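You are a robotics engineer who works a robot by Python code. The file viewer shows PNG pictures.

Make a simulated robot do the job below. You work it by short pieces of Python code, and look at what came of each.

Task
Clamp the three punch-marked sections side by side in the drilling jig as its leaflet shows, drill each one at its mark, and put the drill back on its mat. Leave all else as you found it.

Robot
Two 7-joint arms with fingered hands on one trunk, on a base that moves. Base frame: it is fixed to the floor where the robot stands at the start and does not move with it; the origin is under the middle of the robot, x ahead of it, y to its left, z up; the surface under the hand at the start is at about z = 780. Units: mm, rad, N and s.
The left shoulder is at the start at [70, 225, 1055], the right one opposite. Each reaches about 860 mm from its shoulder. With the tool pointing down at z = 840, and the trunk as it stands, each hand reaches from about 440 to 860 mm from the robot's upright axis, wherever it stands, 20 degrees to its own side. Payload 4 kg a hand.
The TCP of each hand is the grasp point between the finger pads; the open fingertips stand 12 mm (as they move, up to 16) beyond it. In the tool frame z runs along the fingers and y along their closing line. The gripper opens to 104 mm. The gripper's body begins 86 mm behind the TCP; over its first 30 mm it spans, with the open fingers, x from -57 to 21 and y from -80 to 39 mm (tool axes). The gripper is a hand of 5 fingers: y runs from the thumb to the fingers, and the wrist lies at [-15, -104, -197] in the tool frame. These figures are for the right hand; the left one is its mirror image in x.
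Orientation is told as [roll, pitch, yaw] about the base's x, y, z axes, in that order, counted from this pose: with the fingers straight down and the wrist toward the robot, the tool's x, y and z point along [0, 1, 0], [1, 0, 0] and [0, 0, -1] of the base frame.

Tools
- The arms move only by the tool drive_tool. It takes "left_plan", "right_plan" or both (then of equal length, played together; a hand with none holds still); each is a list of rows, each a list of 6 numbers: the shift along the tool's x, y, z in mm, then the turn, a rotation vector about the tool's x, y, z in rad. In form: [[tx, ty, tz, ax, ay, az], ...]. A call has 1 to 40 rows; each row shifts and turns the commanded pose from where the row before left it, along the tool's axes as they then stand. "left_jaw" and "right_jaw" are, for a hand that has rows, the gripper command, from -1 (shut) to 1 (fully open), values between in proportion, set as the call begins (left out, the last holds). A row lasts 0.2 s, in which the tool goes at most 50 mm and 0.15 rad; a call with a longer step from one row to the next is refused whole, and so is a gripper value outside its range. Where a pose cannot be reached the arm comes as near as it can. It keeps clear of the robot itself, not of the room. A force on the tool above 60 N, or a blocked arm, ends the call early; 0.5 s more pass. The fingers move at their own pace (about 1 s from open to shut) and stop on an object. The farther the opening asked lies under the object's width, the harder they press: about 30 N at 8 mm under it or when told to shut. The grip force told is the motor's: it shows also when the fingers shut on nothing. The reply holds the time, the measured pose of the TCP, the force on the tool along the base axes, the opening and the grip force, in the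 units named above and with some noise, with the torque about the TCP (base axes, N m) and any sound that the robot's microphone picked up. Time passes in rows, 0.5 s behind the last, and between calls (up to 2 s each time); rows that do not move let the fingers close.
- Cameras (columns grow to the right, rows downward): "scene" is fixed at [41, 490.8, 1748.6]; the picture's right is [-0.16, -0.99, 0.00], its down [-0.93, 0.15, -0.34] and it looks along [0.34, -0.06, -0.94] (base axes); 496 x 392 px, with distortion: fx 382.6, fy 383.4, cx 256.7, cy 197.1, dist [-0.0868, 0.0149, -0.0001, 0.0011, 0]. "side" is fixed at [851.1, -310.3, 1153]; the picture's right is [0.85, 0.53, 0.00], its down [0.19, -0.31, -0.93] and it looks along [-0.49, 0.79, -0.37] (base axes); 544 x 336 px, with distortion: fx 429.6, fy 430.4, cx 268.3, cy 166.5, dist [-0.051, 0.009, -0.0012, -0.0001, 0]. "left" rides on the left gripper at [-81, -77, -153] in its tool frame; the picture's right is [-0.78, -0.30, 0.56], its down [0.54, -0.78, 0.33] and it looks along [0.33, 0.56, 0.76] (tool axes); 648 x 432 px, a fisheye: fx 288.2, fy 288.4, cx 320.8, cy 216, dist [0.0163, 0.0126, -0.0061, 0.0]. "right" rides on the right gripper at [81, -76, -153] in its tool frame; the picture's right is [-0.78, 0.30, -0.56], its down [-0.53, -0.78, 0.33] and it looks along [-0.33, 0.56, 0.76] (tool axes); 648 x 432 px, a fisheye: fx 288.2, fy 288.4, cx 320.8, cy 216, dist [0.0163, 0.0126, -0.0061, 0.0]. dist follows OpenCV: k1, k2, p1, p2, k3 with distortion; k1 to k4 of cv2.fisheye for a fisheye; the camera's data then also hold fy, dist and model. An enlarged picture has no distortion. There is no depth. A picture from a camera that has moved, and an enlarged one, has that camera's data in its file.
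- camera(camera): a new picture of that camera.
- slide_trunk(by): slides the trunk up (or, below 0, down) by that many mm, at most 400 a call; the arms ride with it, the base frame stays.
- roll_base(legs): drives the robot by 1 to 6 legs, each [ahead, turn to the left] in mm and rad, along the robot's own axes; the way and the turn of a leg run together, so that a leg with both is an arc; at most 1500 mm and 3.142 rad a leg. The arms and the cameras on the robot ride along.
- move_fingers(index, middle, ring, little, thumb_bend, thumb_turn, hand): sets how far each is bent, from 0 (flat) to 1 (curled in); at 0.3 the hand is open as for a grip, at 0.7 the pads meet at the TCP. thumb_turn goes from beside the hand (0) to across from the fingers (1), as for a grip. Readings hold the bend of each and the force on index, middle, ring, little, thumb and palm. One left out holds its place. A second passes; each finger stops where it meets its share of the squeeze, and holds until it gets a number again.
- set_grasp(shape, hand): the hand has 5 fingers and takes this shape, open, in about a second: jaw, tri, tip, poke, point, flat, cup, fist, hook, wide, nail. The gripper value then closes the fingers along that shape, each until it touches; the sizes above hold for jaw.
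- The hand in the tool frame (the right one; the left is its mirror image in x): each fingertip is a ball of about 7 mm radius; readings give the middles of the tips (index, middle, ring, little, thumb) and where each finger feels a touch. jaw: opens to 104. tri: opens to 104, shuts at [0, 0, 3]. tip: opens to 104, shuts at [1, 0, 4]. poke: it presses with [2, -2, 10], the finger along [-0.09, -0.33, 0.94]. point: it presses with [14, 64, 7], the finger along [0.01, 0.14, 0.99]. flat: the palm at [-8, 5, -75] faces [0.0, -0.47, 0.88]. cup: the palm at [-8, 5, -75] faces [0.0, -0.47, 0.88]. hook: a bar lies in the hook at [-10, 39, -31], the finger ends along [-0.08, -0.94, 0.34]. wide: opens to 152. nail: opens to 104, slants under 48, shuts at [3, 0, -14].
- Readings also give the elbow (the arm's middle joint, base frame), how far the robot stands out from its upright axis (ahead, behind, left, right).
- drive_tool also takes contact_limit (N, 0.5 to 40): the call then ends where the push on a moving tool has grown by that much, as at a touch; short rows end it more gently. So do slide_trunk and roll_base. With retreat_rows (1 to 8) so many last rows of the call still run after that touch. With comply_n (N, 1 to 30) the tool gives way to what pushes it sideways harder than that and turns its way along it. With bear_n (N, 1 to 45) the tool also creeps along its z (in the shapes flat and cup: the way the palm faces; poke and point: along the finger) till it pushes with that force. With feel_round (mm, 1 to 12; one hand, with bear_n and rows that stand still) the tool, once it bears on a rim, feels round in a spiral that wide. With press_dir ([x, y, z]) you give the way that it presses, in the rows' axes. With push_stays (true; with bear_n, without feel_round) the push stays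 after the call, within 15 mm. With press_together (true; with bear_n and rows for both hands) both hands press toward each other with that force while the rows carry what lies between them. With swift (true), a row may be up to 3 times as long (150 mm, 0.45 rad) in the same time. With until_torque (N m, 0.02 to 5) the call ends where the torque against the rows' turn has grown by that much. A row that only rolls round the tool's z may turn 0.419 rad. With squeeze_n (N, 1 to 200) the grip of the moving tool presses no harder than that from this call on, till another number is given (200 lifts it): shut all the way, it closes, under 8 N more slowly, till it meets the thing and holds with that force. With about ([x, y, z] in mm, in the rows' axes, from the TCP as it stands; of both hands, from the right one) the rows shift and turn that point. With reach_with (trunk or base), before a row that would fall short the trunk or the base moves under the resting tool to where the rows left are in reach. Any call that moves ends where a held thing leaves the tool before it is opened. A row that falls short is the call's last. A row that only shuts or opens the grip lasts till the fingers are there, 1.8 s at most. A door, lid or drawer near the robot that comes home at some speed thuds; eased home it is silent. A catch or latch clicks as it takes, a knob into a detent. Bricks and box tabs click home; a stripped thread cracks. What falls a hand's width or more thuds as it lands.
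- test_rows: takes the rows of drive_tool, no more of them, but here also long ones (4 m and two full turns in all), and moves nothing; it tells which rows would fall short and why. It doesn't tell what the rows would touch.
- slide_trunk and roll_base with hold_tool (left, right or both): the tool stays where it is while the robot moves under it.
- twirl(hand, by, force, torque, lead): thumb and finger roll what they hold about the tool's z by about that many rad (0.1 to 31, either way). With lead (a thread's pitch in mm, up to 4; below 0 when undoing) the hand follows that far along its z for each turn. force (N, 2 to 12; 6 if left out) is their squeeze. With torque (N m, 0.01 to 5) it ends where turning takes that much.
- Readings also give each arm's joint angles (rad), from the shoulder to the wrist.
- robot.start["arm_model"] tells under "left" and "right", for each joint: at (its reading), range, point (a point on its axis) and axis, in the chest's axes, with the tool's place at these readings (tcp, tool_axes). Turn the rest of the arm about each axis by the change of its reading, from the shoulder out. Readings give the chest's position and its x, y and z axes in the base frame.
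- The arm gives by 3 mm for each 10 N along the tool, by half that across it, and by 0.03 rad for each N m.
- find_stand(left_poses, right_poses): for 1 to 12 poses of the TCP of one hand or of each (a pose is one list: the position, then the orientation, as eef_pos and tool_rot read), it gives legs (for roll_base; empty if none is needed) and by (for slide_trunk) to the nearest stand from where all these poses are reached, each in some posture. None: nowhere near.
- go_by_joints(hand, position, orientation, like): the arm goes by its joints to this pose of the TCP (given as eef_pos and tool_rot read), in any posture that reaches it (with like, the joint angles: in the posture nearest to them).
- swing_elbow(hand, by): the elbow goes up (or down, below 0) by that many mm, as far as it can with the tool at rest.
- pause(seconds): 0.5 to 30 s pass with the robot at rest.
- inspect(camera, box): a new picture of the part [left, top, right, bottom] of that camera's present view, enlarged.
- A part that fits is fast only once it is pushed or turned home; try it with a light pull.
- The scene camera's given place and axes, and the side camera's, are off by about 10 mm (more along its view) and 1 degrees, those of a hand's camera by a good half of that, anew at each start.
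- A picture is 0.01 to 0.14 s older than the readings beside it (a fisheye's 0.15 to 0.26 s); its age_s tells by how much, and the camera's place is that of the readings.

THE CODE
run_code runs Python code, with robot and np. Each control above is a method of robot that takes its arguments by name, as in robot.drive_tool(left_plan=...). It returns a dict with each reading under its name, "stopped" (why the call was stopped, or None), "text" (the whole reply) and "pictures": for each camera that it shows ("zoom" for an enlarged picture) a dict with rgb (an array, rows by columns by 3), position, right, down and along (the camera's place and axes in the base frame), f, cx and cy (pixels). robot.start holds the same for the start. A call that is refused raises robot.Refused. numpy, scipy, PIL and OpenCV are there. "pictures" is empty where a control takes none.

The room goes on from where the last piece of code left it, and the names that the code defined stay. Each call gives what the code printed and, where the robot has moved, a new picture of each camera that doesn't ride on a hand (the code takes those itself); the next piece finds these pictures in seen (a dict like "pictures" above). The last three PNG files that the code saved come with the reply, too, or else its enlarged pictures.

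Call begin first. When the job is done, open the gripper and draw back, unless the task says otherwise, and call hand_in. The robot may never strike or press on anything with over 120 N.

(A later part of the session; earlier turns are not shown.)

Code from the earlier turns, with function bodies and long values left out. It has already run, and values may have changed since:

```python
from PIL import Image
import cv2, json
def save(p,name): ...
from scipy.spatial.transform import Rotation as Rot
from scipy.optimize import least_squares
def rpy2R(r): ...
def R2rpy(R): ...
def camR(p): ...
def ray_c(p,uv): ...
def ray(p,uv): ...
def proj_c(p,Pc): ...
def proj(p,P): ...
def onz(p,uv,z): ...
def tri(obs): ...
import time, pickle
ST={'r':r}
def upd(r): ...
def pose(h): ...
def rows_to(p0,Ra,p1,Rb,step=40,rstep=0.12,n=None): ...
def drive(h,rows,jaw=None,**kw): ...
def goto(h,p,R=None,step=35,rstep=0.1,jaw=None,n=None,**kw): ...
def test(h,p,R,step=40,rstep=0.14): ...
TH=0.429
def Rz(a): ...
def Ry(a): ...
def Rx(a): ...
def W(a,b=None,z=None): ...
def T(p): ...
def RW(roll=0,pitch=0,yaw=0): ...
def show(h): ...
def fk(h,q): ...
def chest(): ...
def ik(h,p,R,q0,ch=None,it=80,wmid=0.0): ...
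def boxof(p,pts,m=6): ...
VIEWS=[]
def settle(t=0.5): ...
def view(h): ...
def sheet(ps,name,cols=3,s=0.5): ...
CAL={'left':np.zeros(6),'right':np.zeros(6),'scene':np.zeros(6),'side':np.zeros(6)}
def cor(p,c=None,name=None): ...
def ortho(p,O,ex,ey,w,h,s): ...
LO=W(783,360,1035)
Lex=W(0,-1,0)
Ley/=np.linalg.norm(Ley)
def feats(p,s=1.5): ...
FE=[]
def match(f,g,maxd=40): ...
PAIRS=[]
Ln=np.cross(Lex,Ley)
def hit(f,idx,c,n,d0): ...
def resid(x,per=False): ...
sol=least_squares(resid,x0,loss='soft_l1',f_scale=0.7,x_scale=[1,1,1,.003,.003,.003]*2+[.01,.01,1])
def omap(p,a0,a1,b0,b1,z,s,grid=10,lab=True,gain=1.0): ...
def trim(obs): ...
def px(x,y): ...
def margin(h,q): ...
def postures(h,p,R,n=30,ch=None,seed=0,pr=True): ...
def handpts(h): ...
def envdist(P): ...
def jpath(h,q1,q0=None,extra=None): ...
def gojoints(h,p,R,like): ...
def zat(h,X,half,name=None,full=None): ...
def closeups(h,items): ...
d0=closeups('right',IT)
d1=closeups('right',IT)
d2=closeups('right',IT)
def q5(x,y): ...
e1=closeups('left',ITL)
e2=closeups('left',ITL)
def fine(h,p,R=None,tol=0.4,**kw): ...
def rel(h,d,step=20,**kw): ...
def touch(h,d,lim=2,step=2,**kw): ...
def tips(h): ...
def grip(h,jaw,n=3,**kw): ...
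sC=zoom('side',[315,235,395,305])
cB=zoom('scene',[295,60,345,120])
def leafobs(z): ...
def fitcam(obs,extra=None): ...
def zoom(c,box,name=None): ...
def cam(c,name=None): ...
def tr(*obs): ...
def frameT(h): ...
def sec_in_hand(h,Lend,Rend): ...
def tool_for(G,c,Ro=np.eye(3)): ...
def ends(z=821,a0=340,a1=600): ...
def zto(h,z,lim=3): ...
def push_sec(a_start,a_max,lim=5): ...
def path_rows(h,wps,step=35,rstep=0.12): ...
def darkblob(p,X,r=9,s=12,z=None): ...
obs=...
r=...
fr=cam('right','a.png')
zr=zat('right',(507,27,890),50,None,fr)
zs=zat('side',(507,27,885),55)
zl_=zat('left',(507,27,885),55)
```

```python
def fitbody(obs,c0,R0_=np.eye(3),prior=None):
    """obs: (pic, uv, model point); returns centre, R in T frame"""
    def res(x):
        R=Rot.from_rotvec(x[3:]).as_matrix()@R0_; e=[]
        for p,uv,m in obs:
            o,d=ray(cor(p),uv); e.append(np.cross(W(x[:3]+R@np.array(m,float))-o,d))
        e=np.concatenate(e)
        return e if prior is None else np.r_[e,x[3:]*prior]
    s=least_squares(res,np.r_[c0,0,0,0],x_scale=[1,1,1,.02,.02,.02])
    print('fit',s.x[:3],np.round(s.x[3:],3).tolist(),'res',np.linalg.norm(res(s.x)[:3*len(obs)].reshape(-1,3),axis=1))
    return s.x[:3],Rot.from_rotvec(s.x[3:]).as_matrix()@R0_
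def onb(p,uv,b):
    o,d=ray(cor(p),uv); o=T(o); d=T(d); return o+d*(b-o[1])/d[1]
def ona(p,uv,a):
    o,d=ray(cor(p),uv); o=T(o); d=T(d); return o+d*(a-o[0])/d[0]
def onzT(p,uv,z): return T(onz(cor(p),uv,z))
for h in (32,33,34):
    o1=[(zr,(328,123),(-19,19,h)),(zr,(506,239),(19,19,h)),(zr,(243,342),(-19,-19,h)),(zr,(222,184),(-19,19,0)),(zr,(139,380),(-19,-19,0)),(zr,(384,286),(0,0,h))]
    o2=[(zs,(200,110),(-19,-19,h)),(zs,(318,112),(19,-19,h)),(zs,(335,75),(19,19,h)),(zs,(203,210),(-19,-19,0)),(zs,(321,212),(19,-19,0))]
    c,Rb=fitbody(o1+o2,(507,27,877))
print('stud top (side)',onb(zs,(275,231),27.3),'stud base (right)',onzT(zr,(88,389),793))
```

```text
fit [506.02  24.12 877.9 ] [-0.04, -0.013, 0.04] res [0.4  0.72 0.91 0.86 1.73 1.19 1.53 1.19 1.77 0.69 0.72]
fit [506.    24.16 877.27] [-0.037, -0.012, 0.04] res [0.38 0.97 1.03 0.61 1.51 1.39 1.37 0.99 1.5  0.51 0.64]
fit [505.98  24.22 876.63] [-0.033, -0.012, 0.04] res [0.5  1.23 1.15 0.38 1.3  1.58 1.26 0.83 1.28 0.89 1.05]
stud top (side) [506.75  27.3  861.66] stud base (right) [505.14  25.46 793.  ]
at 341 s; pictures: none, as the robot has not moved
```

```python
print('side: block bottom corners',onb(zs,(203,210),7.5),onb(zs,(321,212),7.5),'top',onb(zs,(200,110),7.5),onb(zs,(318,112),7.5),onb(zs,(335,75),45.5))
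ztop=902.9+7.9
print('right: top',[onzT(zr,u,ztop) for u in [(328,123),(506,239),(243,342),(384,286)]])
print('right: bottom',[onzT(zr,u,ztop-32.5) for u in [(222,184),(139,380)]])
Image.fromarray(omap(zr,490,530,10,45,793,16,5,gain=1.5)).save('a.png')
print(T(cor(zr)['position']))
```

```text
side: block bottom corners [487.52   7.5  876.6 ] [526.06   7.5  877.79] top [488.06   7.5  910.93] [525.92   7.5  911.85] [524.86  45.5  910.75]
right: top [array([485.49,  42.31, 910.8 ]), array([522.41,  43.31, 910.8 ]), array([486.26,   5.09, 910.8 ]), array([503.94,  23.95, 910.8 ])]
right: bottom [array([485.  ,  41.02, 878.3 ]), array([486.02,   4.4 , 878.3 ])]
[ 423.7   -56.36 1060.97]
at 341 s; pictures: a.png
```

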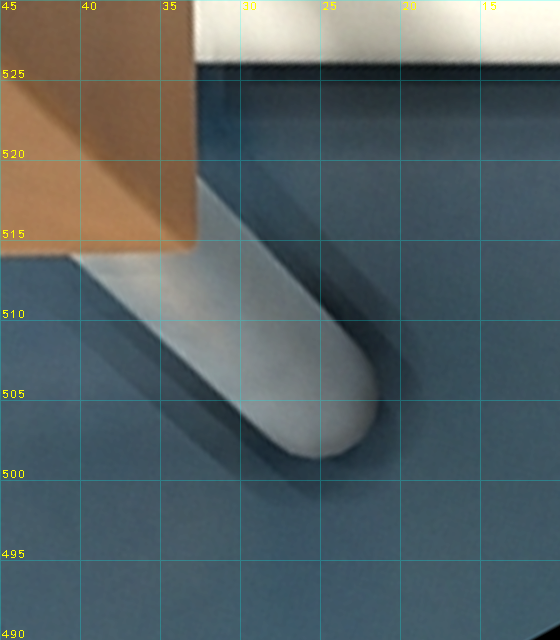

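```python
BLK=dict(zr=zr,tool=pose('right'))
fine('right',W(505.8,27.8,893),RW(0,0,np.pi/2-0.024),step=3); show('right')
r=touch('right',(0,0,-20),3,1); show('right')
cam('right','a.png'); zs=zat('side',(507,27,860),55,'c.png')
```

```text
err 2.4 0.012
right T [504.68  29.44 891.7 ] rpyT [0.01, 0.002, 1.541] F [ 0.05 -0.13  0.2 ] Tq [-0.    0.01  0.02] gap 31.4 ff [9.1, 8.3, 0.0, 0.1, 17.2, 0.0] q [1.246, 0.188, -1.417, 1.417, 1.518, -1.019, -0.456] elb [ 375.53 -352.67 1083.6 ]
right T [505.74  28.4  872.9 ] rpyT [0.01, 0.002, 1.543] F [1.09 0.71 0.1 ] Tq [ 0.01 -0.04  0.01] gap 31.4 ff [9.0, 9.0, 0.0, 0.1, 17.4, 0.1] q [1.213, 0.185, -1.426, 1.395, 1.503, -0.997, -0.482] elb [ 376.99 -349.48 1072.5 ]
at 347 s; pictures: scene, side, a.png, c.png
```

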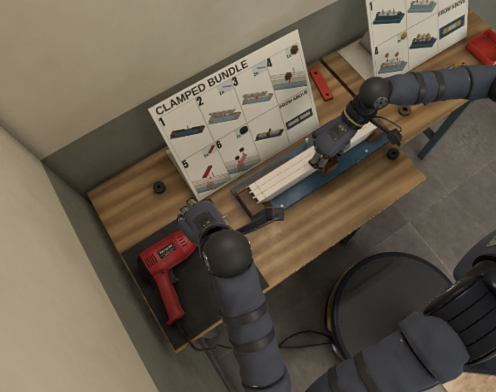

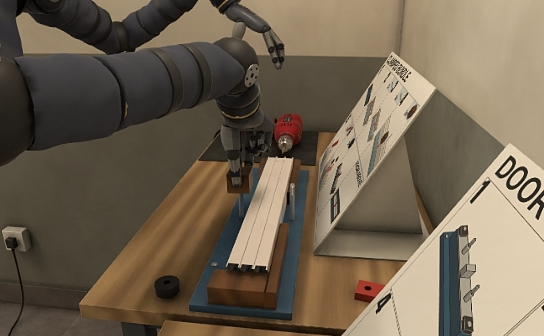

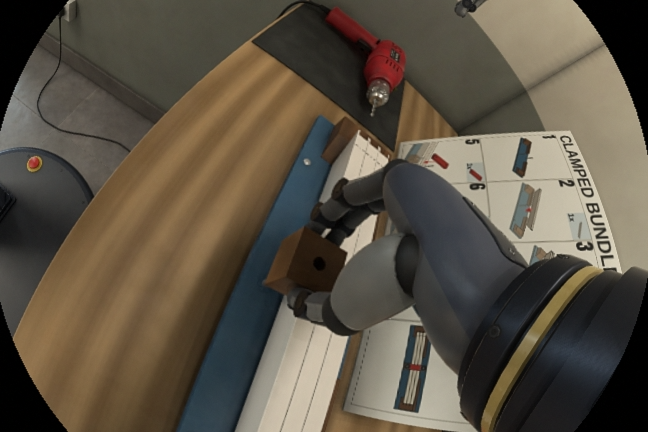

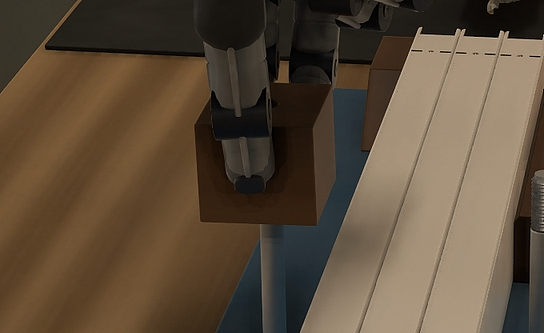

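```python
r=touch('right',(0,-0.6,-58),4,1.5); show('right'); r=settle(); print(r['right_mean force'],r['right_touch'])
cam('right','a.png'); zs=zat('side',(515,27,825),55,'c.png')
```

```text
STOPPED: stopped in row 39 (right hand): the force on the tool changed by as much as was asked; the commanded pose now lies on the row's line, as far along as the tool got
right T [504.89  29.67 819.3 ] rpyT [0.01, 0.004, 1.543] F [ 2.13 -0.64  0.4 ] Tq [-0.   -0.03  0.  ] gap 31.0 ff [10.1, 7.6, 0.0, 0.0, 18.4, 0.0] q [1.134, 0.162, -1.466, 1.312, 1.478, -0.923, -0.559] elb [ 364.44 -342.53 1048.9 ]
[2.88, 0.79, -0.08] [[8.9, 17.6, 3.7], [-9.6, 17.0, 4.2], None, None, [1.3, -19.4, 3.0]]
at 356 s; pictures: scene, side, a.png, c.png
```

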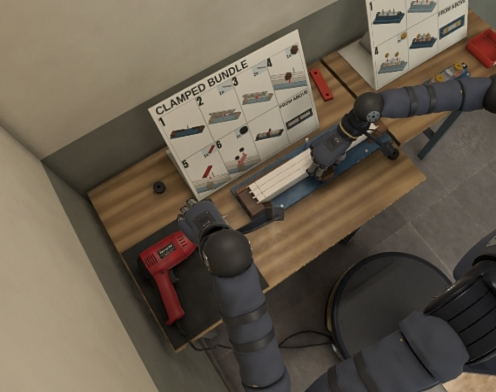

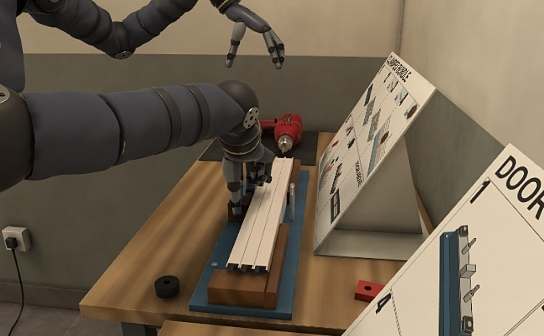

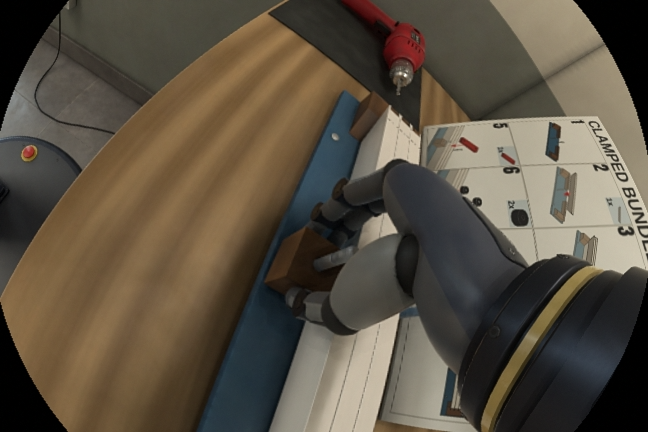

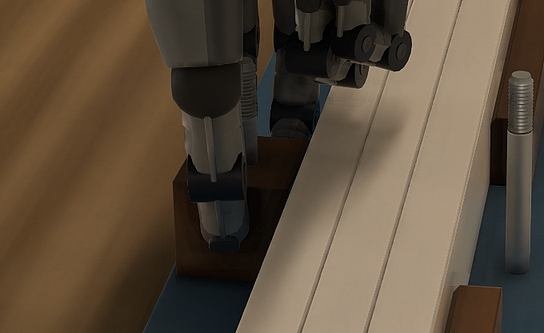

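```python
BLK['zr2']=zat('right',(507,27,835),40); 
r=grip('right',0.0,5); show('right')
r=rel('right',(0,0,70),6,contact_limit=3); show('right')
goto('right',W(520,-60,920),RW(0,0,0.8),step=15); settle()
f=cam('right','a.png'); z=zat('right',(530,27,830),70,'b.png',f)
Image.fromarray(omap(z,480,545,-5,60,827,12,5,gain=1.4)).save('c.png')
```

```text
right T [504.95  28.11 818.3 ] rpyT [0.01, 0.002, 1.543] F [ 0.34 -0.7   0.3 ] Tq [-0.02  0.02  0.01] gap 52.1 ff [0.0, 0.1, 0.1, 0.0, 0.0, 0.0] q [1.133, 0.166, -1.466, 1.318, 1.478, -0.923, -0.557] elb [ 363.87 -341.39 1048.3 ]
right T [503.41  30.02 889.3 ] rpyT [0.01, 0.002, 1.543] F [-0.11  0.71 -0.6 ] Tq [-0.03 -0.03 -0.01] gap 52.1 ff [0.0, 0.1, 0.0, 0.0, 0.0, 0.0] q [1.23, 0.188, -1.407, 1.419, 1.501, -1.025, -0.456] elb [ 377.4  -353.63 1080.  ]
  err 3.6 0.007
at 364 s; pictures: scene, side, a.png, b.png, c.png
```

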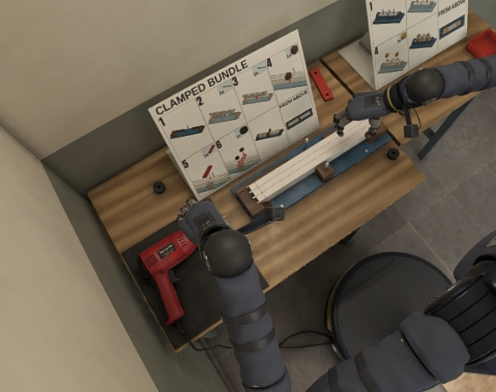

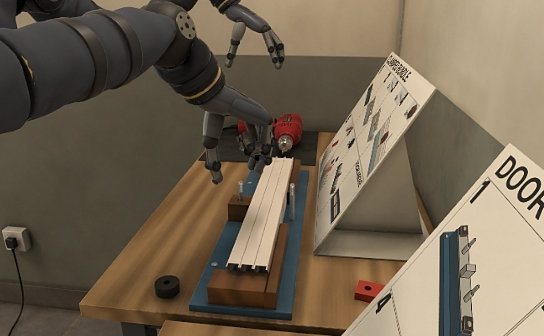

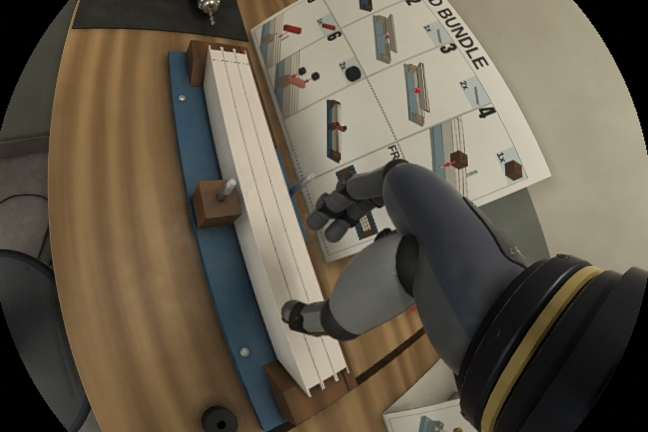

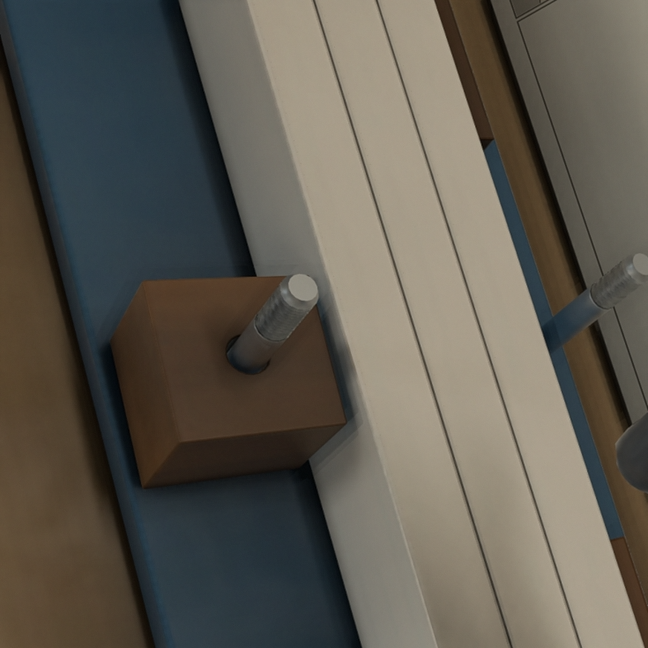

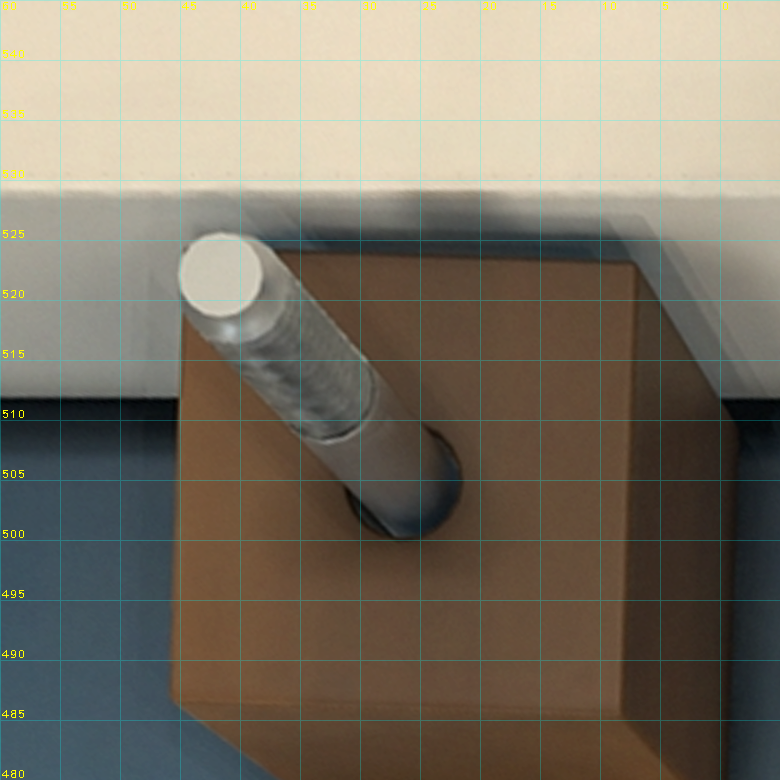

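```python
nv=len(VIEWS)
def pert(p,d):
    tp,tR=p['tool']; q=dict(p); Rd=Rot.from_rotvec(d[3:]).as_matrix()
    wr=tp+tR@np.array([0,-60,-120.])
    q['position']=wr+Rd@(np.array(p['position'])-wr)+d[:3]; q['right'],q['down'],q['along']=(Rd@camR(p)).T
    return q
blk_uv=[((328,123),(-1,1,1)),((506,239),(1,1,1)),((243,342),(-1,-1,1)),((222,184),(-1,1,0)),((139,380),(-1,-1,0)),((384,286),(0,0,1))]
PAIRS2=[(i,j,ij[:10]) for i,j,ij in PAIRS]
def res2(x,det=False):
    n=Ln+x[12]*Lex+x[13]*Ley; n=n/np.linalg.norm(n); d0_=n@(LO+200*Lex+150*Ley)+x[14]
    C={'left':x[:6],'right':x[6:12]}; D=x[23:].reshape(nv,6)
    Hs=[]
    for f in FE:
        q=cor(pert(f['p'],D[f['v']]),C[f['p']['hand']]); Dd=f['rays']@camR(q).T; o=q['position']; Hs.append(o+Dd*((d0_-o@n)/(Dd@n))[:,None])
    e1=np.concatenate([((Hs[i][ij[:,0]]-Hs[j][ij[:,1]])@np.array([Lex,Ley]).T).ravel() for i,j,ij in PAIRS2])/0.8
    b=x[15:23]; Rb=Rot.from_rotvec(b[3:6]).as_matrix(); q=cor(BLK['zr'],C['right']); e2=[]
    for uv,m in blk_uv:
        P=np.array([506.8,26.4,911.0])+b[:3]+Rb@np.array([m[0]*(18.9+b[6]),m[1]*(18.9+b[6]),(m[2]-1)*(33.7+b[7])]); o,d=ray(q,uv); e2.append(np.cross(W(P)-o,d))
    e2=np.concatenate(e2)/0.2
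    e3=np.r_[b[:3]/[0.6,0.5,0.7],b[3:6]/0.04,b[6]/0.15,b[7]/0.5,(D/np.array([.7,.7,.7,.002,.002,.002])).ravel(),x[:12]/np.tile([6,6,9,.012,.012,.012],2)]
    if det: print('leaf',e1.std()*0.8,'blk',e2.std()*.2,'b',np.round(b,3),'views',np.round(D.std(0),4))
    return np.r_[e1,e2,e3]
x0=np.r_[sol.x,np.zeros(8+6*nv)]
xs=np.r_[[1,1,1,.003,.003,.003]*2,.01,.01,1,1,1,1,.02,.02,.02,.2,.5,[1,1,1,.002,.002,.002]*nv]
t0=time.time(); sol2=least_squares(res2,x0,x_scale=xs,max_nfev=8); print(time.time()-t0)
res2(sol2.x,True); print(np.round(sol.x[:15],4).tolist()); print(np.round(sol2.x[:15],4).tolist())
cov=np.linalg.inv(sol2.jac.T@sol2.jac); print(np.round(np.sqrt(np.diag(cov))[:15],4).tolist())
```

```text
5.959782123565674
leaf 0.11394180951323084 blk 0.12612226794625878 b [-0.42 -0.19 -0.78 -0.01 -0.    0.03 -0.15  0.24] views [0.54 0.56 0.4  0.   0.   0.  ]
[-1.3295, 1.9843, 9.5909, 0.0017, -0.0044, -0.0007, 2.0365, 2.0117, -6.4334, 0.0014, 0.0133, -0.0118, -0.0008, 0.0046, -3.0341]
[-4.5876, -1.0093, 8.8354, -0.0039, 0.0022, -0.0004, 4.781, 1.6997, -5.5446, 0.0025, 0.0085, -0.0115, 0.0006, 0.0098, -3.6143]
[0.694, 0.7387, 0.7786, 0.0017, 0.0016, 0.0016, 0.5476, 0.5562, 0.7376, 0.0016, 0.0015, 0.0016, 0.0015, 0.0015, 0.8121]
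at 364 s; pictures: none, as the robot has not moved
```

```python
CAL['left']=sol2.x[:6].copy(); CAL['right']=sol2.x[6:12].copy()
lfn=Ln+sol2.x[12]*Lex+sol2.x[13]*Ley; lfn/=np.linalg.norm(lfn); lfd=lfn@(LO+200*Lex+150*Ley)+sol2.x[14]
zblk=z
vs=[d0,d1,d2,e1,e2]
PN=[d['studN'] for d in vs if 'studN' in d]+[zblk]; PF=[d['studF'] for d in vs if 'studF' in d]+[zblk]
print(len(PN),len(PF))
sheet([omap(p,497,517,17,37,861.5,10,5,lab=False,gain=1.2) for p in PN]+[omap(p,585,605,17,37,861.5,10,5,lab=False,gain=1.2) for p in PF],'a.png',len(PN),1)
```

```text
6 6
at 364 s; pictures: a.png
```

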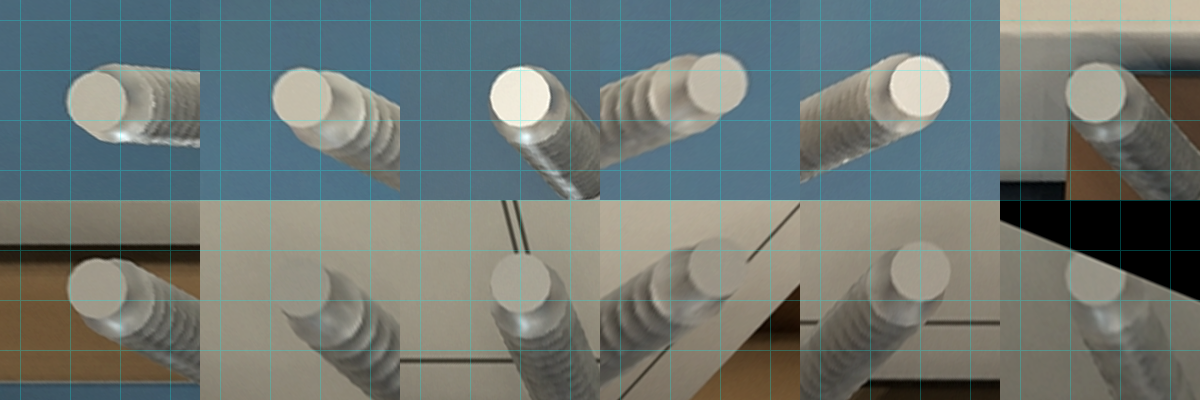

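```python
SN,e=trim([(p,(517-y/10,37-x/10,861.5)) for p,(x,y) in zip(PN,[(96,100),(102,97),(120,96),(118,83),(119,86),(96,92)])]); print(SN,e)
SF,e=trim([(p,(605-y/10,37-x/10,861.5)) for p,(x,y) in zip(PF,[(96,88),(100,87),(120,83),(119,66),(120,70),(96,76)])]); print(SF,e)
BH=[]
for nm,X0 in (('bar1',(714,-150.6,792.5)),('bar2',(799.5,-171.3,792.5))):
    obs=[(p,darkblob(p,X0)[0]) for p in (d1['bar'],d2['bar'],cB)+((d0['bar'],sC) if nm=='bar1' else ())]
    X,e=trim(obs); print(nm,X,e); BH.append(X)
goto('right',W(560,-150,930),RW(0,0,1.0),step=20)
upd(robot.slide_trunk(by=-80,hold_tool='both')); show('left'); show('right'); print(ST['r']['chest position'])
upd(robot.set_grasp(shape='tip',hand='right')); grip('right',-0.1)
ang=np.arctan2(BH[1][1]-BH[0][1],BH[1][0]-BH[0][0]); BC=(BH[0]+BH[1])/2; print(ang,BC)
def Rbar(ang,tilt=0.45): return Rz(TH+ang)@Ry(-tilt)@rpy2R([0,0,np.pi/2])
Rg=Rbar(ang); pg=W(BC[0],BC[1],788.3)-Rg@np.array([0.5,0,3.5])
print(T(pg),'wrist',T(pg+Rg@[-15,-104,-197]),'cam',T(pg+Rg@[81,-76,-153]))
rows=path_rows('right',[(pg+W(-60,20,90),Rg),(pg+W(0,0,35),Rg),(pg,Rg)]); print(robot.test_rows(right_plan=rows)['text'])
```

```text
[507.43  26.11 862.4 ] [0.6, 0.6, 1.4, 0.9, 0.7, 0.9]
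[596.43  26.25 862.45] [0.7, 0.8, 1.5, 1.0, 0.8, 0.7]
bar1 [ 713.55 -151.06  792.74] [0.8, 1.7, 0.7, 0.4, 0.3]
bar2 [ 799.31 -171.91  793.31] [0.7, 1.7, 1.0]
  err 3.2 0.003
left T [ 472.71  379.79 1008.5 ] rpyT [0.001, 0.003, -0.001] F [-0.33 -0.95 -1.  ] Tq [0.   0.   0.01] gap 103.7 ff [0.0, 0.1, 0.1, 0.1, 0.0, 0.1] q [0.061, 1.323, 0.468, 1.977, 1.306, -1.545, 0.314] elb [ 119.87  472.89 1040.3 ]
right T [ 559.29 -150.48  933.4 ] rpyT [0.001, -0.003, 0.999] F [-0.1  -0.94  0.8 ] Tq [-0.01 -0.03  0.  ] gap 52.1 ff [0.1, 0.0, 0.0, 0.1, 0.0, 0.0] q [1.428, 0.648, -1.311, 1.707, 1.482, -1.108, -0.003] elb [ 331.51 -494.84 1075.7 ]
[35.2, -60.9, 1108.4]
-0.2385168271514531 [ 756.43 -161.48  793.03]
[ 755.39 -161.23  791.67] wrist [ 660.68 -245.23  975.58] cam [ 601.89 -202.12  894.21]
every row is in reach
right fingertips at the last pose, as now bent (base frame): [[749.0, 199.0, 787.0], [742.0, 163.0, 837.0], [754.0, 163.0, 851.0], [761.0, 163.0, 861.0], [761.0, 140.0, 788.0]]
at 370 s; pictures: scene, side
```

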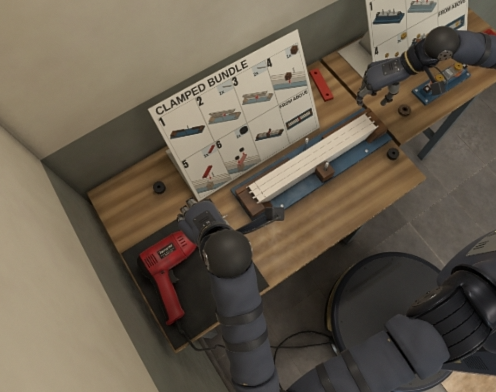

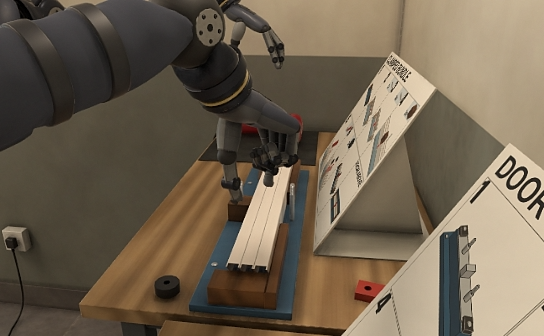

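```python
r=goto('right',pg+W(-70,20,90),Rg,step=15,rstep=0.08)
r=goto('right',pg+W(0,0,30),Rg,step=5,contact_limit=3); show('right'); print(tips('right'))
cam('right','a.png'); zoom('scene',[270,30,400,150],'b.png');
```

```text
err 3.9 0.006
  err 2.7 0.003
right T [ 753.06 -162.47  822.  ] rpyT [-0.45, 0.0, 1.329] F [0.51 0.87 0.9 ] Tq [-0.    0.01  0.02] gap 46.1 ff [0.0, 0.0, 0.0, 0.1, 0.1, 0.1] q [1.279, 0.262, -1.265, 0.836, 1.506, -0.824, -1.108] elb [ 378.42 -376.64 1021.2 ]
[[ 761.87 -134.36  817.99]
 [ 739.88 -163.44  868.24]
 [ 750.3  -168.69  881.95]
 [ 756.35 -171.41  891.88]
 [ 746.34 -192.74  818.9 ]]
at 376 s; pictures: scene, side, a.png, b.png
```

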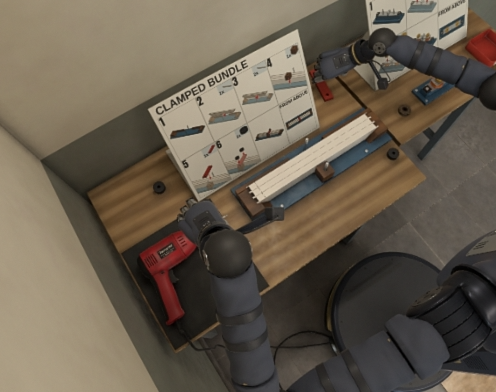

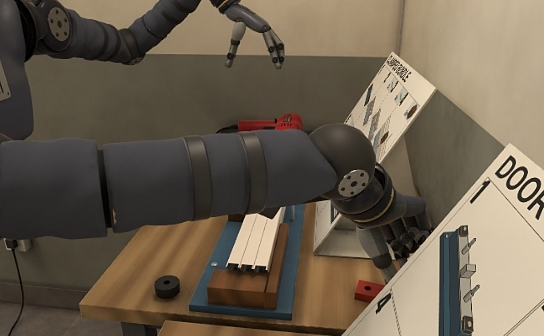

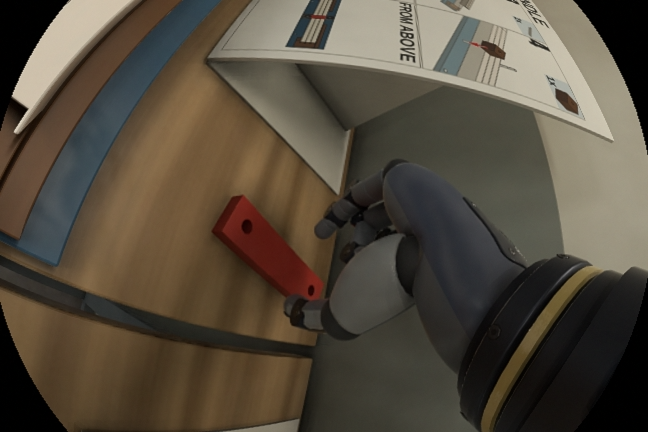

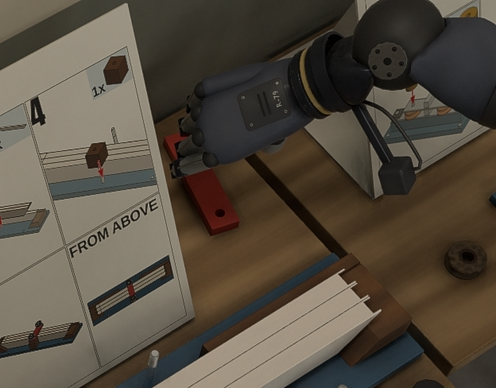

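```python
r=touch('right',(2,1,-20),3,3)
if not r['stopped']: r=touch('right',(0,0,-14),2.5,1)
show('right'); print(tips('right')[[0,4]],r.get('right_touch'))
```

```text
STOPPED: stopped in row 13 (right hand): the force on the tool changed by as much as was asked; the commanded pose now lies on the row's line, as far along as the tool got
right T [ 756.18 -159.49  792.3 ] rpyT [-0.45, 0.0, 1.329] F [0.12 0.27 1.2 ] Tq [0.   0.03 0.  ] gap 47.3 ff [0.7, 0.1, 0.0, 0.0, 0.1, 0.0] q [1.234, 0.222, -1.246, 0.756, 1.513, -0.791, -1.18] elb [ 375.23 -364.4  1008.  ]
[[ 764.99 -131.39  788.29]
 [ 749.45 -189.76  789.2 ]] [[3.5, 33.1, 12.0], None, None, None, None]
at 381 s; pictures: scene, side
```

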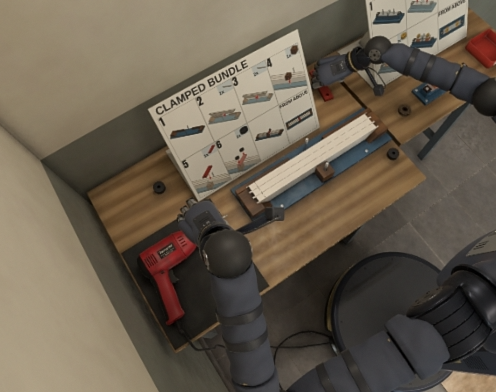

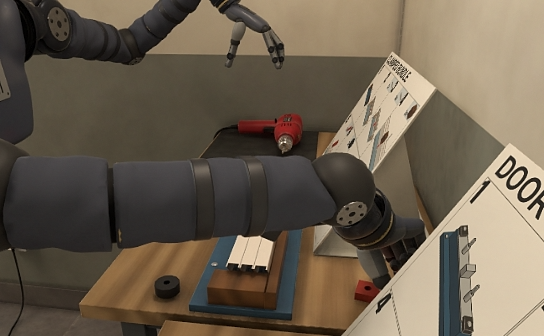

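```python
r=grip('right',-1,6,squeeze_n=20); show('right'); print(tips('right')[[0,4]],r.get('right_touch'))
r=rel('right',(0,0,10),2); r=settle(); show('right'); print(r['right_mean force'],r.get('right_touch'))
cam('right','a.png'); zoom('side',[320,220,420,320],'b.png');
```

```text
right T [ 756.28 -159.76  792.3 ] rpyT [-0.45, -0.0, 1.327] F [ 0.43 -0.75 -0.1 ] Tq [ 0.05 -0.03  0.03] gap 27.7 ff [9.5, 0.1, 0.0, 0.0, 8.5, 0.0] q [1.234, 0.222, -1.246, 0.756, 1.513, -0.789, -1.18] elb [ 375.23 -364.4  1008.  ]
[[ 762.16 -142.05  788.88]
 [ 752.07 -180.25  790.05]] [[1.3, 15.4, 5.4], None, None, None, [0.3, -16.6, 1.3]]
right T [ 756.29 -159.98  803.  ] rpyT [-0.448, -0.001, 1.331] F [-0.12 -0.5  -1.2 ] Tq [ 0.02 -0.05 -0.02] gap 27.0 ff [16.5, 0.0, 0.0, 0.0, 16.5, 0.0] q [1.248, 0.229, -1.244, 0.77, 1.508, -0.805, -1.164] elb [ 376.63 -364.93 1011.1 ]
[0.12, -0.46, -1.09] [[6.6, 14.9, 3.4], None, None, None, [-1.3, -15.0, 1.7]]
at 385 s; pictures: scene, side, a.png, b.png
```

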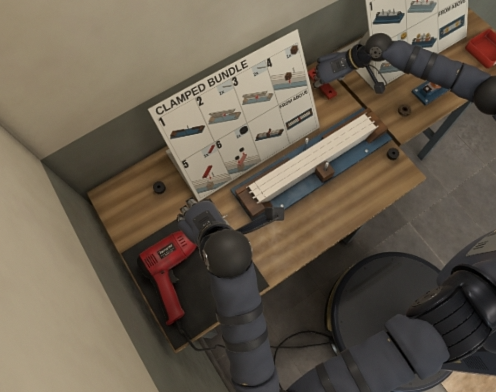

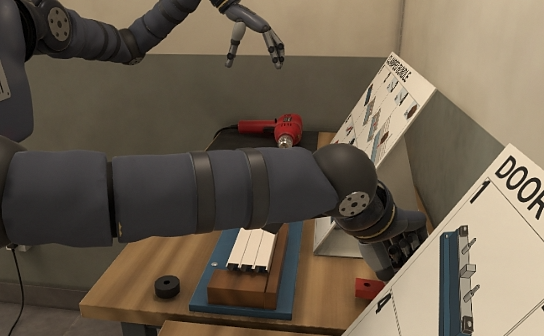

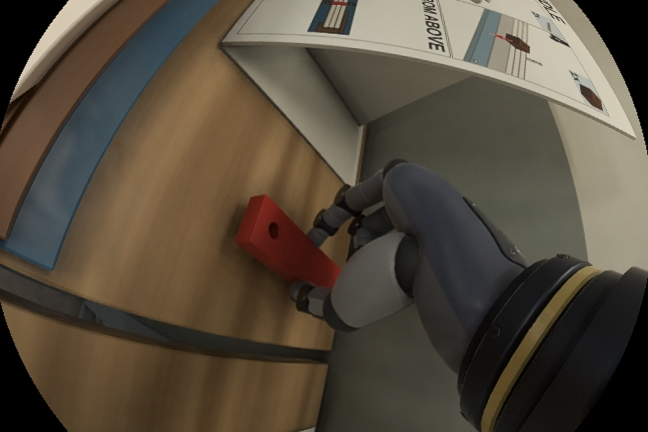

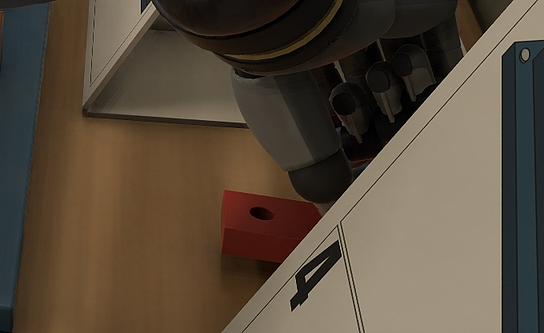

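```python
print(np.array(ST['r']['right_fingertips'])[[0,4]])
r=rel('right',(-30,0,50),6,contact_limit=4)
r=goto('right',W(600,-130,895),step=12); r=goto('right',W(552,26,890),Rbar(0),step=12,rstep=0.05); r=settle(); show('right'); print(r['right_touch'],np.array(r['right_fingertips'])[[0,4]])
fr=cam('right','a.png'); zr=zat('right',(545,27,880),60,None,fr); zs=zat('side',(552,27,875),80); zl_=zat('left',(552,27,880),75)
sheet([zr,zl_],'b.png',2,1); save(zs,'c.png')
```

```text
[[  7.3  17.8   3.5]
 [ -2.7 -20.1   2.6]]
right T [552.29  25.59 890.8 ] rpyT [-0.453, -0.005, 1.573] F [ 0.    1.21 -0.4 ] Tq [ 0.01  0.   -0.01] gap 23.9 ff [18.7, 0.0, 0.0, 0.0, 18.7, 0.1] q [1.326, 0.253, -1.382, 1.635, 1.122, -0.962, -0.363] elb [ 381.52 -374.21 1037.2 ]
[[0.7, 14.4, 3.6], None, None, None, [0.2, -15.6, 2.1]] [[  0.3  17.2   3.6]
 [ -0.5 -19.5   2.7]]
at 395 s; pictures: scene, side, a.png, b.png, c.png
```

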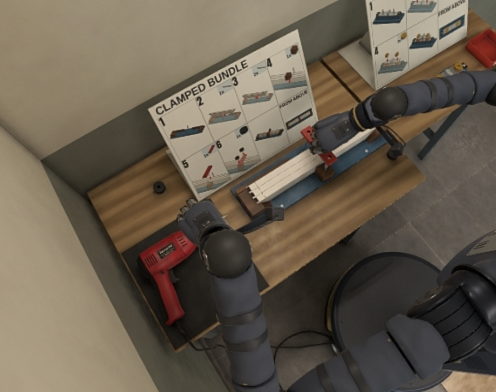

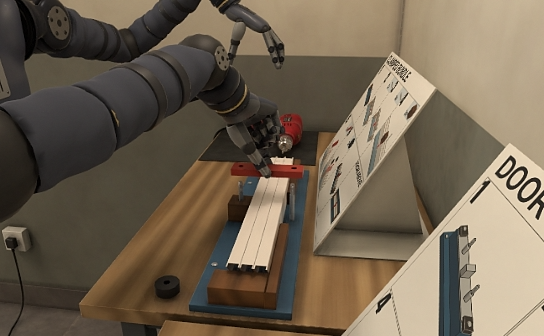

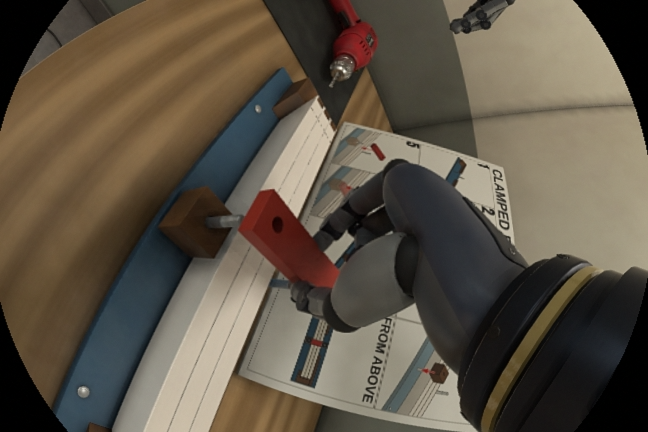

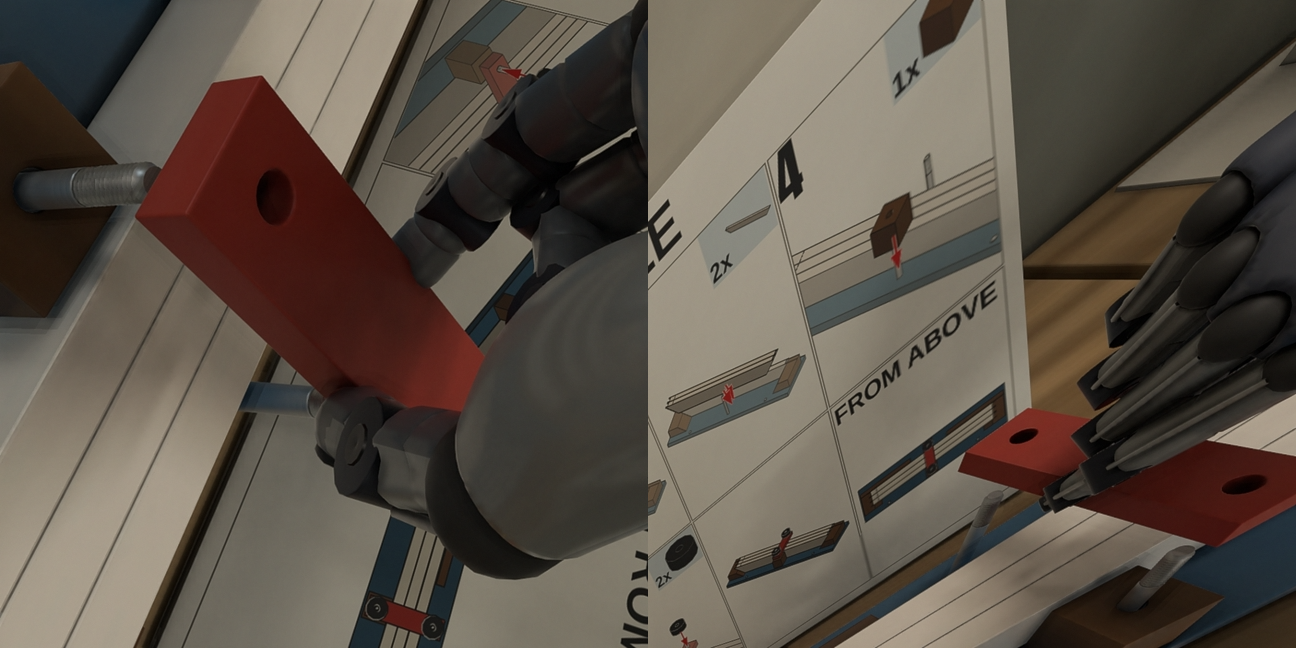

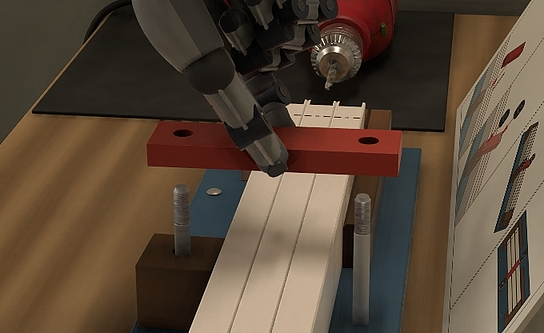

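```python
hN=tr((zs,(183,133)),(zl_,(597,485))); hF=tr((zs,(368,141)),(zl_,(376,436)))
sN=tr((zs,(181,187)),(zl_,(538,549))); sF=tr((zs,(363,197)),(zl_,(345,496)))
for n,x in zip('hN hF sN sF'.split(),(hN,hF,sN,sF)): print(n,*x)
print('N by three',tr((zs,(183,133)),(zl_,(597,485)),(zr,(276,195))),tr((zs,(183,133)),(zr,(276,195))))
print('corners right cam',[onzT(zr,u,hN[0][2]) for u in [(261,75),(190,215),(276,195),(480,350)]])
```

```text
hN [509.49  23.87 891.72] [0.1, 0.1]
hF [598.84  23.16 891.97] [0.2, 0.2]
sN [507.33  25.96 862.38] [0.3, 0.3]
sF [596.69  27.08 861.2 ] [0.3, 0.3]
N by three (array([508.81,  24.73, 891.43]), [0.4, 1.0, 1.2]) (array([508.67,  25.84, 890.48]), [0.5, 0.5])
corners right cam [array([492.27,  38.63, 891.72]), array([493.08,   9.71, 891.72]), array([507.01,  24.44, 891.72]), array([583.63,  39.09, 891.72])]
at 395 s; pictures: none, as the robot has not moved
```

```python
def nudge(h,d,rv=(0,0,0),about=None,step=4,rstep=0.03,**kw):
    """shift d (T frame), turn rv (T frame) about a T point; relative to the commanded pose"""
    p0,Ra=pose(h); Rd=Rot.from_rotvec(W(rv)).as_matrix(); c=p0 if about is None else W(about)
    return drive(h,rows_to(p0,Ra,c+Rd@(p0-c)+W(d),Rd@Ra,step,rstep),**kw)
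nudge('right',(-2.1,2.7,-13),(0,0,0.012),step=2); r=settle(); show('right'); print(np.array(r['right_fingertips'])[[0,4]])
zs=zat('side',(552,27,870),70); zl_=zat('left',(552,27,870),60); zr=zat('right',(520,27,870),35)
sheet([zr,zl_],'b.png',2,1); save(zs,'c.png')
```

```text
right T [552.06  27.01 877.7 ] rpyT [-0.453, -0.005, 1.581] F [ 1.12  0.04 -1.6 ] Tq [-0.04 -0.    0.01] gap 23.9 ff [18.7, 0.0, 0.0, 0.1, 18.7, 0.0] q [1.304, 0.246, -1.395, 1.628, 1.103, -0.944, -0.37] elb [ 379.38 -371.91 1027.4 ]
[[  0.3  17.2   3.6]
 [ -0.5 -19.5   2.7]]
at 397 s; pictures: scene, side, b.png, c.png
```

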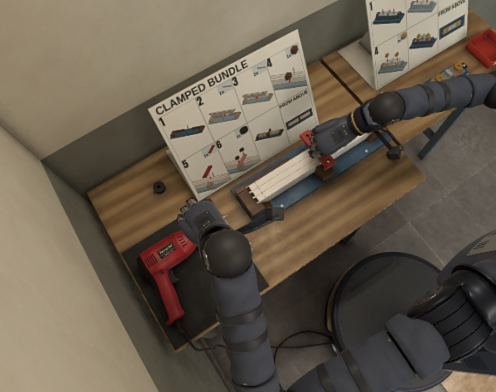

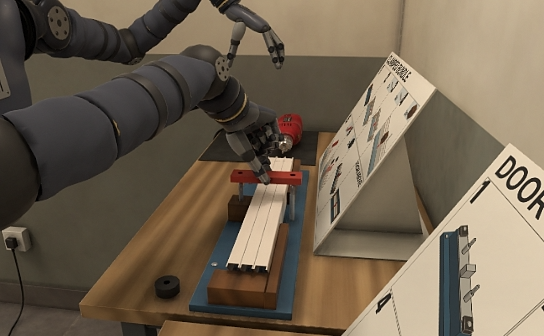

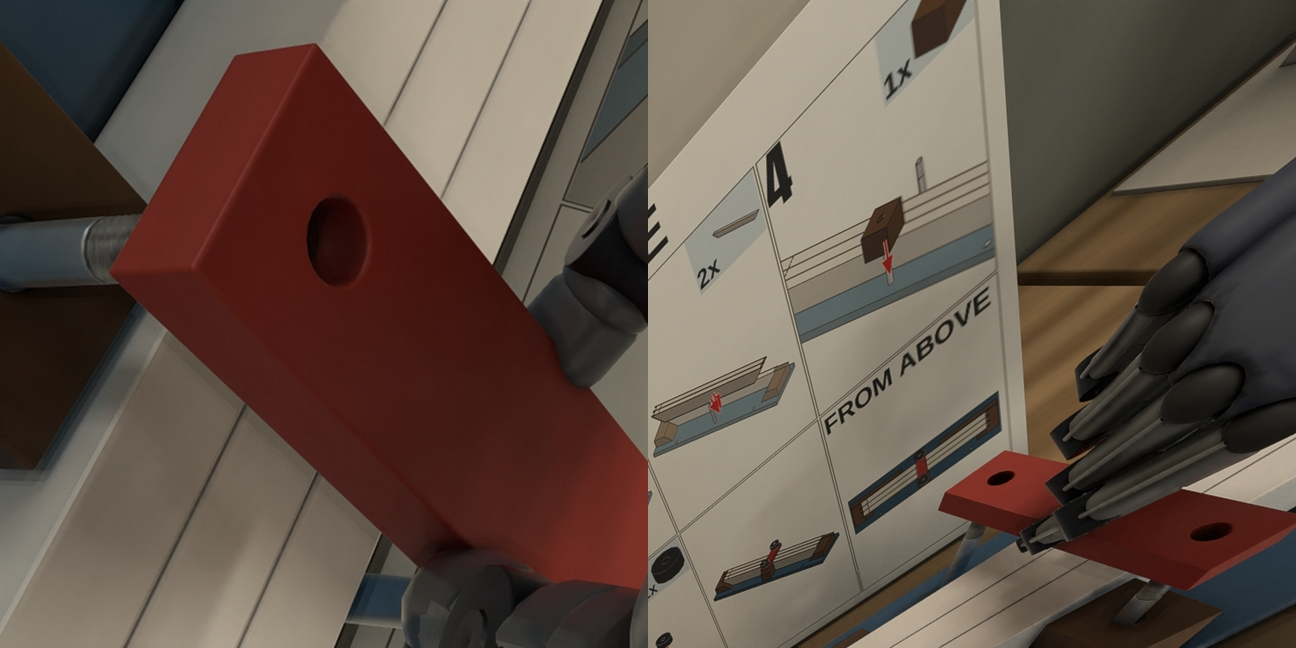

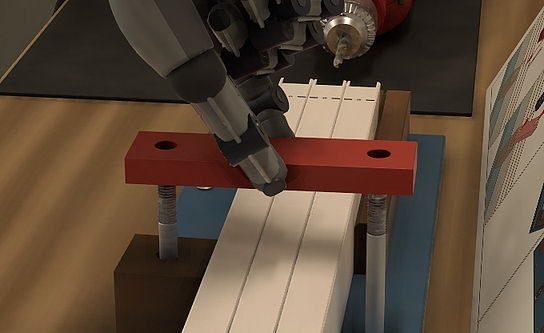

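```python
hN=tr((zs,(166,146)),(zl_,(1211-648,532))); hF=tr((zs,(378,154)),(zl_,(1001-648,478)))
print(hN,hF)
d=np.array([507.35,26.0,0])/2+np.array([596.6,26.7,0])/2-(hN[0]+hF[0])/2*[1,1,0]; dy=(26.7-26.0-(hF[0][1]-hN[0][1]))/89; print(d,dy)
nudge('right',d,(0,0,dy),step=0.7); settle(); show('right')
zs=zat('side',(552,27,870),70); zl_=zat('left',(552,27,870),60)
def holes2(z=878.7):
    out=[]
    for a in (507.4,596.5):
        X,e=trim([(p,darkblob(p,(a,26.3,z),r=8)[0]) for p in (zs,zl_)]); out.append(X); print(X,e)
    return out
H=holes2()
```

```text
(array([507.58,  26.22, 877.96]), [0.4, 0.4]) (array([596.6 ,  26.75, 878.42]), [0.3, 0.3])
[-0.11 -0.14  0.  ] 0.0019037738541370583
right T [552.06  27.01 877.8 ] rpyT [-0.453, -0.005, 1.581] F [-0.27 -0.1  -0.9 ] Tq [-0.02 -0.    0.01] gap 23.9 ff [18.7, 0.0, 0.0, 0.1, 18.7, 0.0] q [1.304, 0.246, -1.395, 1.628, 1.103, -0.944, -0.37] elb [ 379.38 -371.91 1027.4 ]
[507.47  26.57 878.44] [0.5, 0.5]
[596.86  27.07 878.74] [0.3, 0.3]
at 398 s; pictures: scene, side, 568_zoom.png, 570_zoom.png
```

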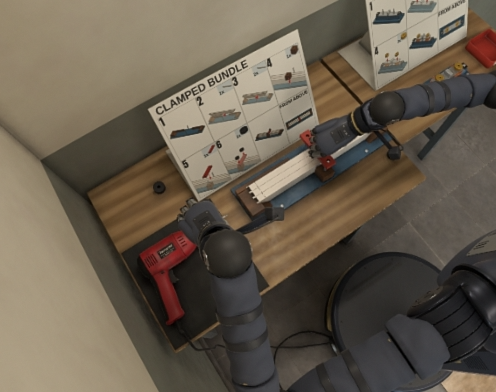

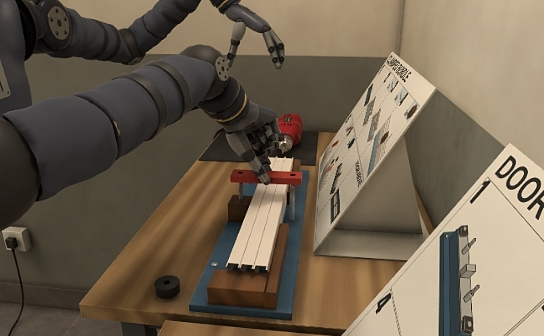

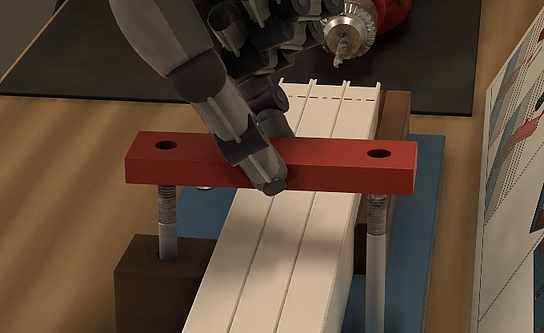

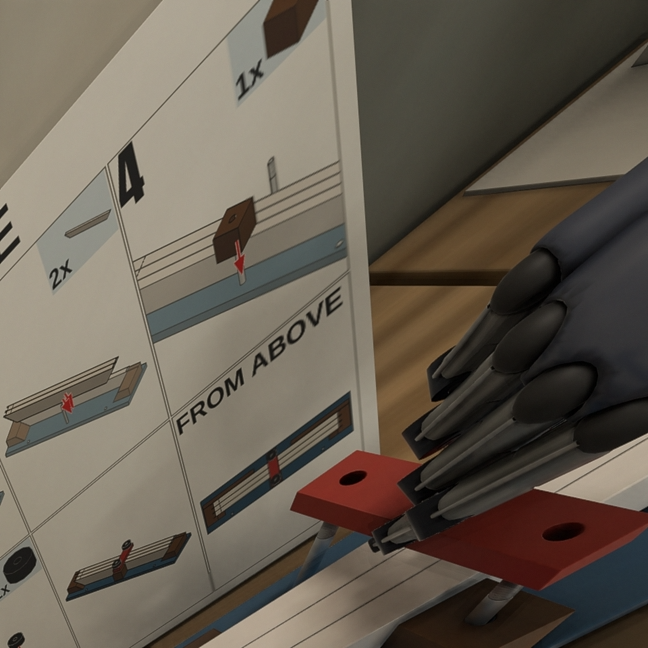

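```python
r=touch('right',(0,0,-12),2.5,0.7); show('right')
if not r['stopped']:
    r=touch('right',(0,0,-24),3,1); show('right')
r=settle(); print(r['right_mean force'],r.get('right_touch'))
zs=zat('side',(552,27,850),70,'c.png'); cam('right','a.png');
```

```text
right T [549.99  28.73 865.7 ] rpyT [-0.453, -0.005, 1.581] F [-0.19  0.31 -0.8 ] Tq [0.01 0.02 0.02] gap 23.9 ff [18.7, 0.1, 0.0, 0.0, 18.8, 0.0] q [1.283, 0.248, -1.405, 1.627, 1.084, -0.929, -0.368] elb [ 376.64 -371.65 1022.3 ]
STOPPED: stopped in row 24 (right hand): the force on the tool changed by as much as was asked; the commanded pose now lies on the row's line, as far along as the tool got
right T [551.09  26.57 845.1 ] rpyT [-0.453, -0.005, 1.581] F [1.29 0.18 1.4 ] Tq [ 0.03  0.03 -0.02] gap 23.9 ff [18.7, 0.0, 0.0, 0.0, 18.8, 0.0] q [1.246, 0.244, -1.422, 1.606, 1.054, -0.895, -0.38] elb [ 375.16 -372.73 1007.4 ]
[-0.34, -0.61, 0.5] [[-0.4, 15.5, 4.2], None, None, None, [-0.7, -15.0, 2.7]]
at 408 s; pictures: scene, side, c.png, a.png
```

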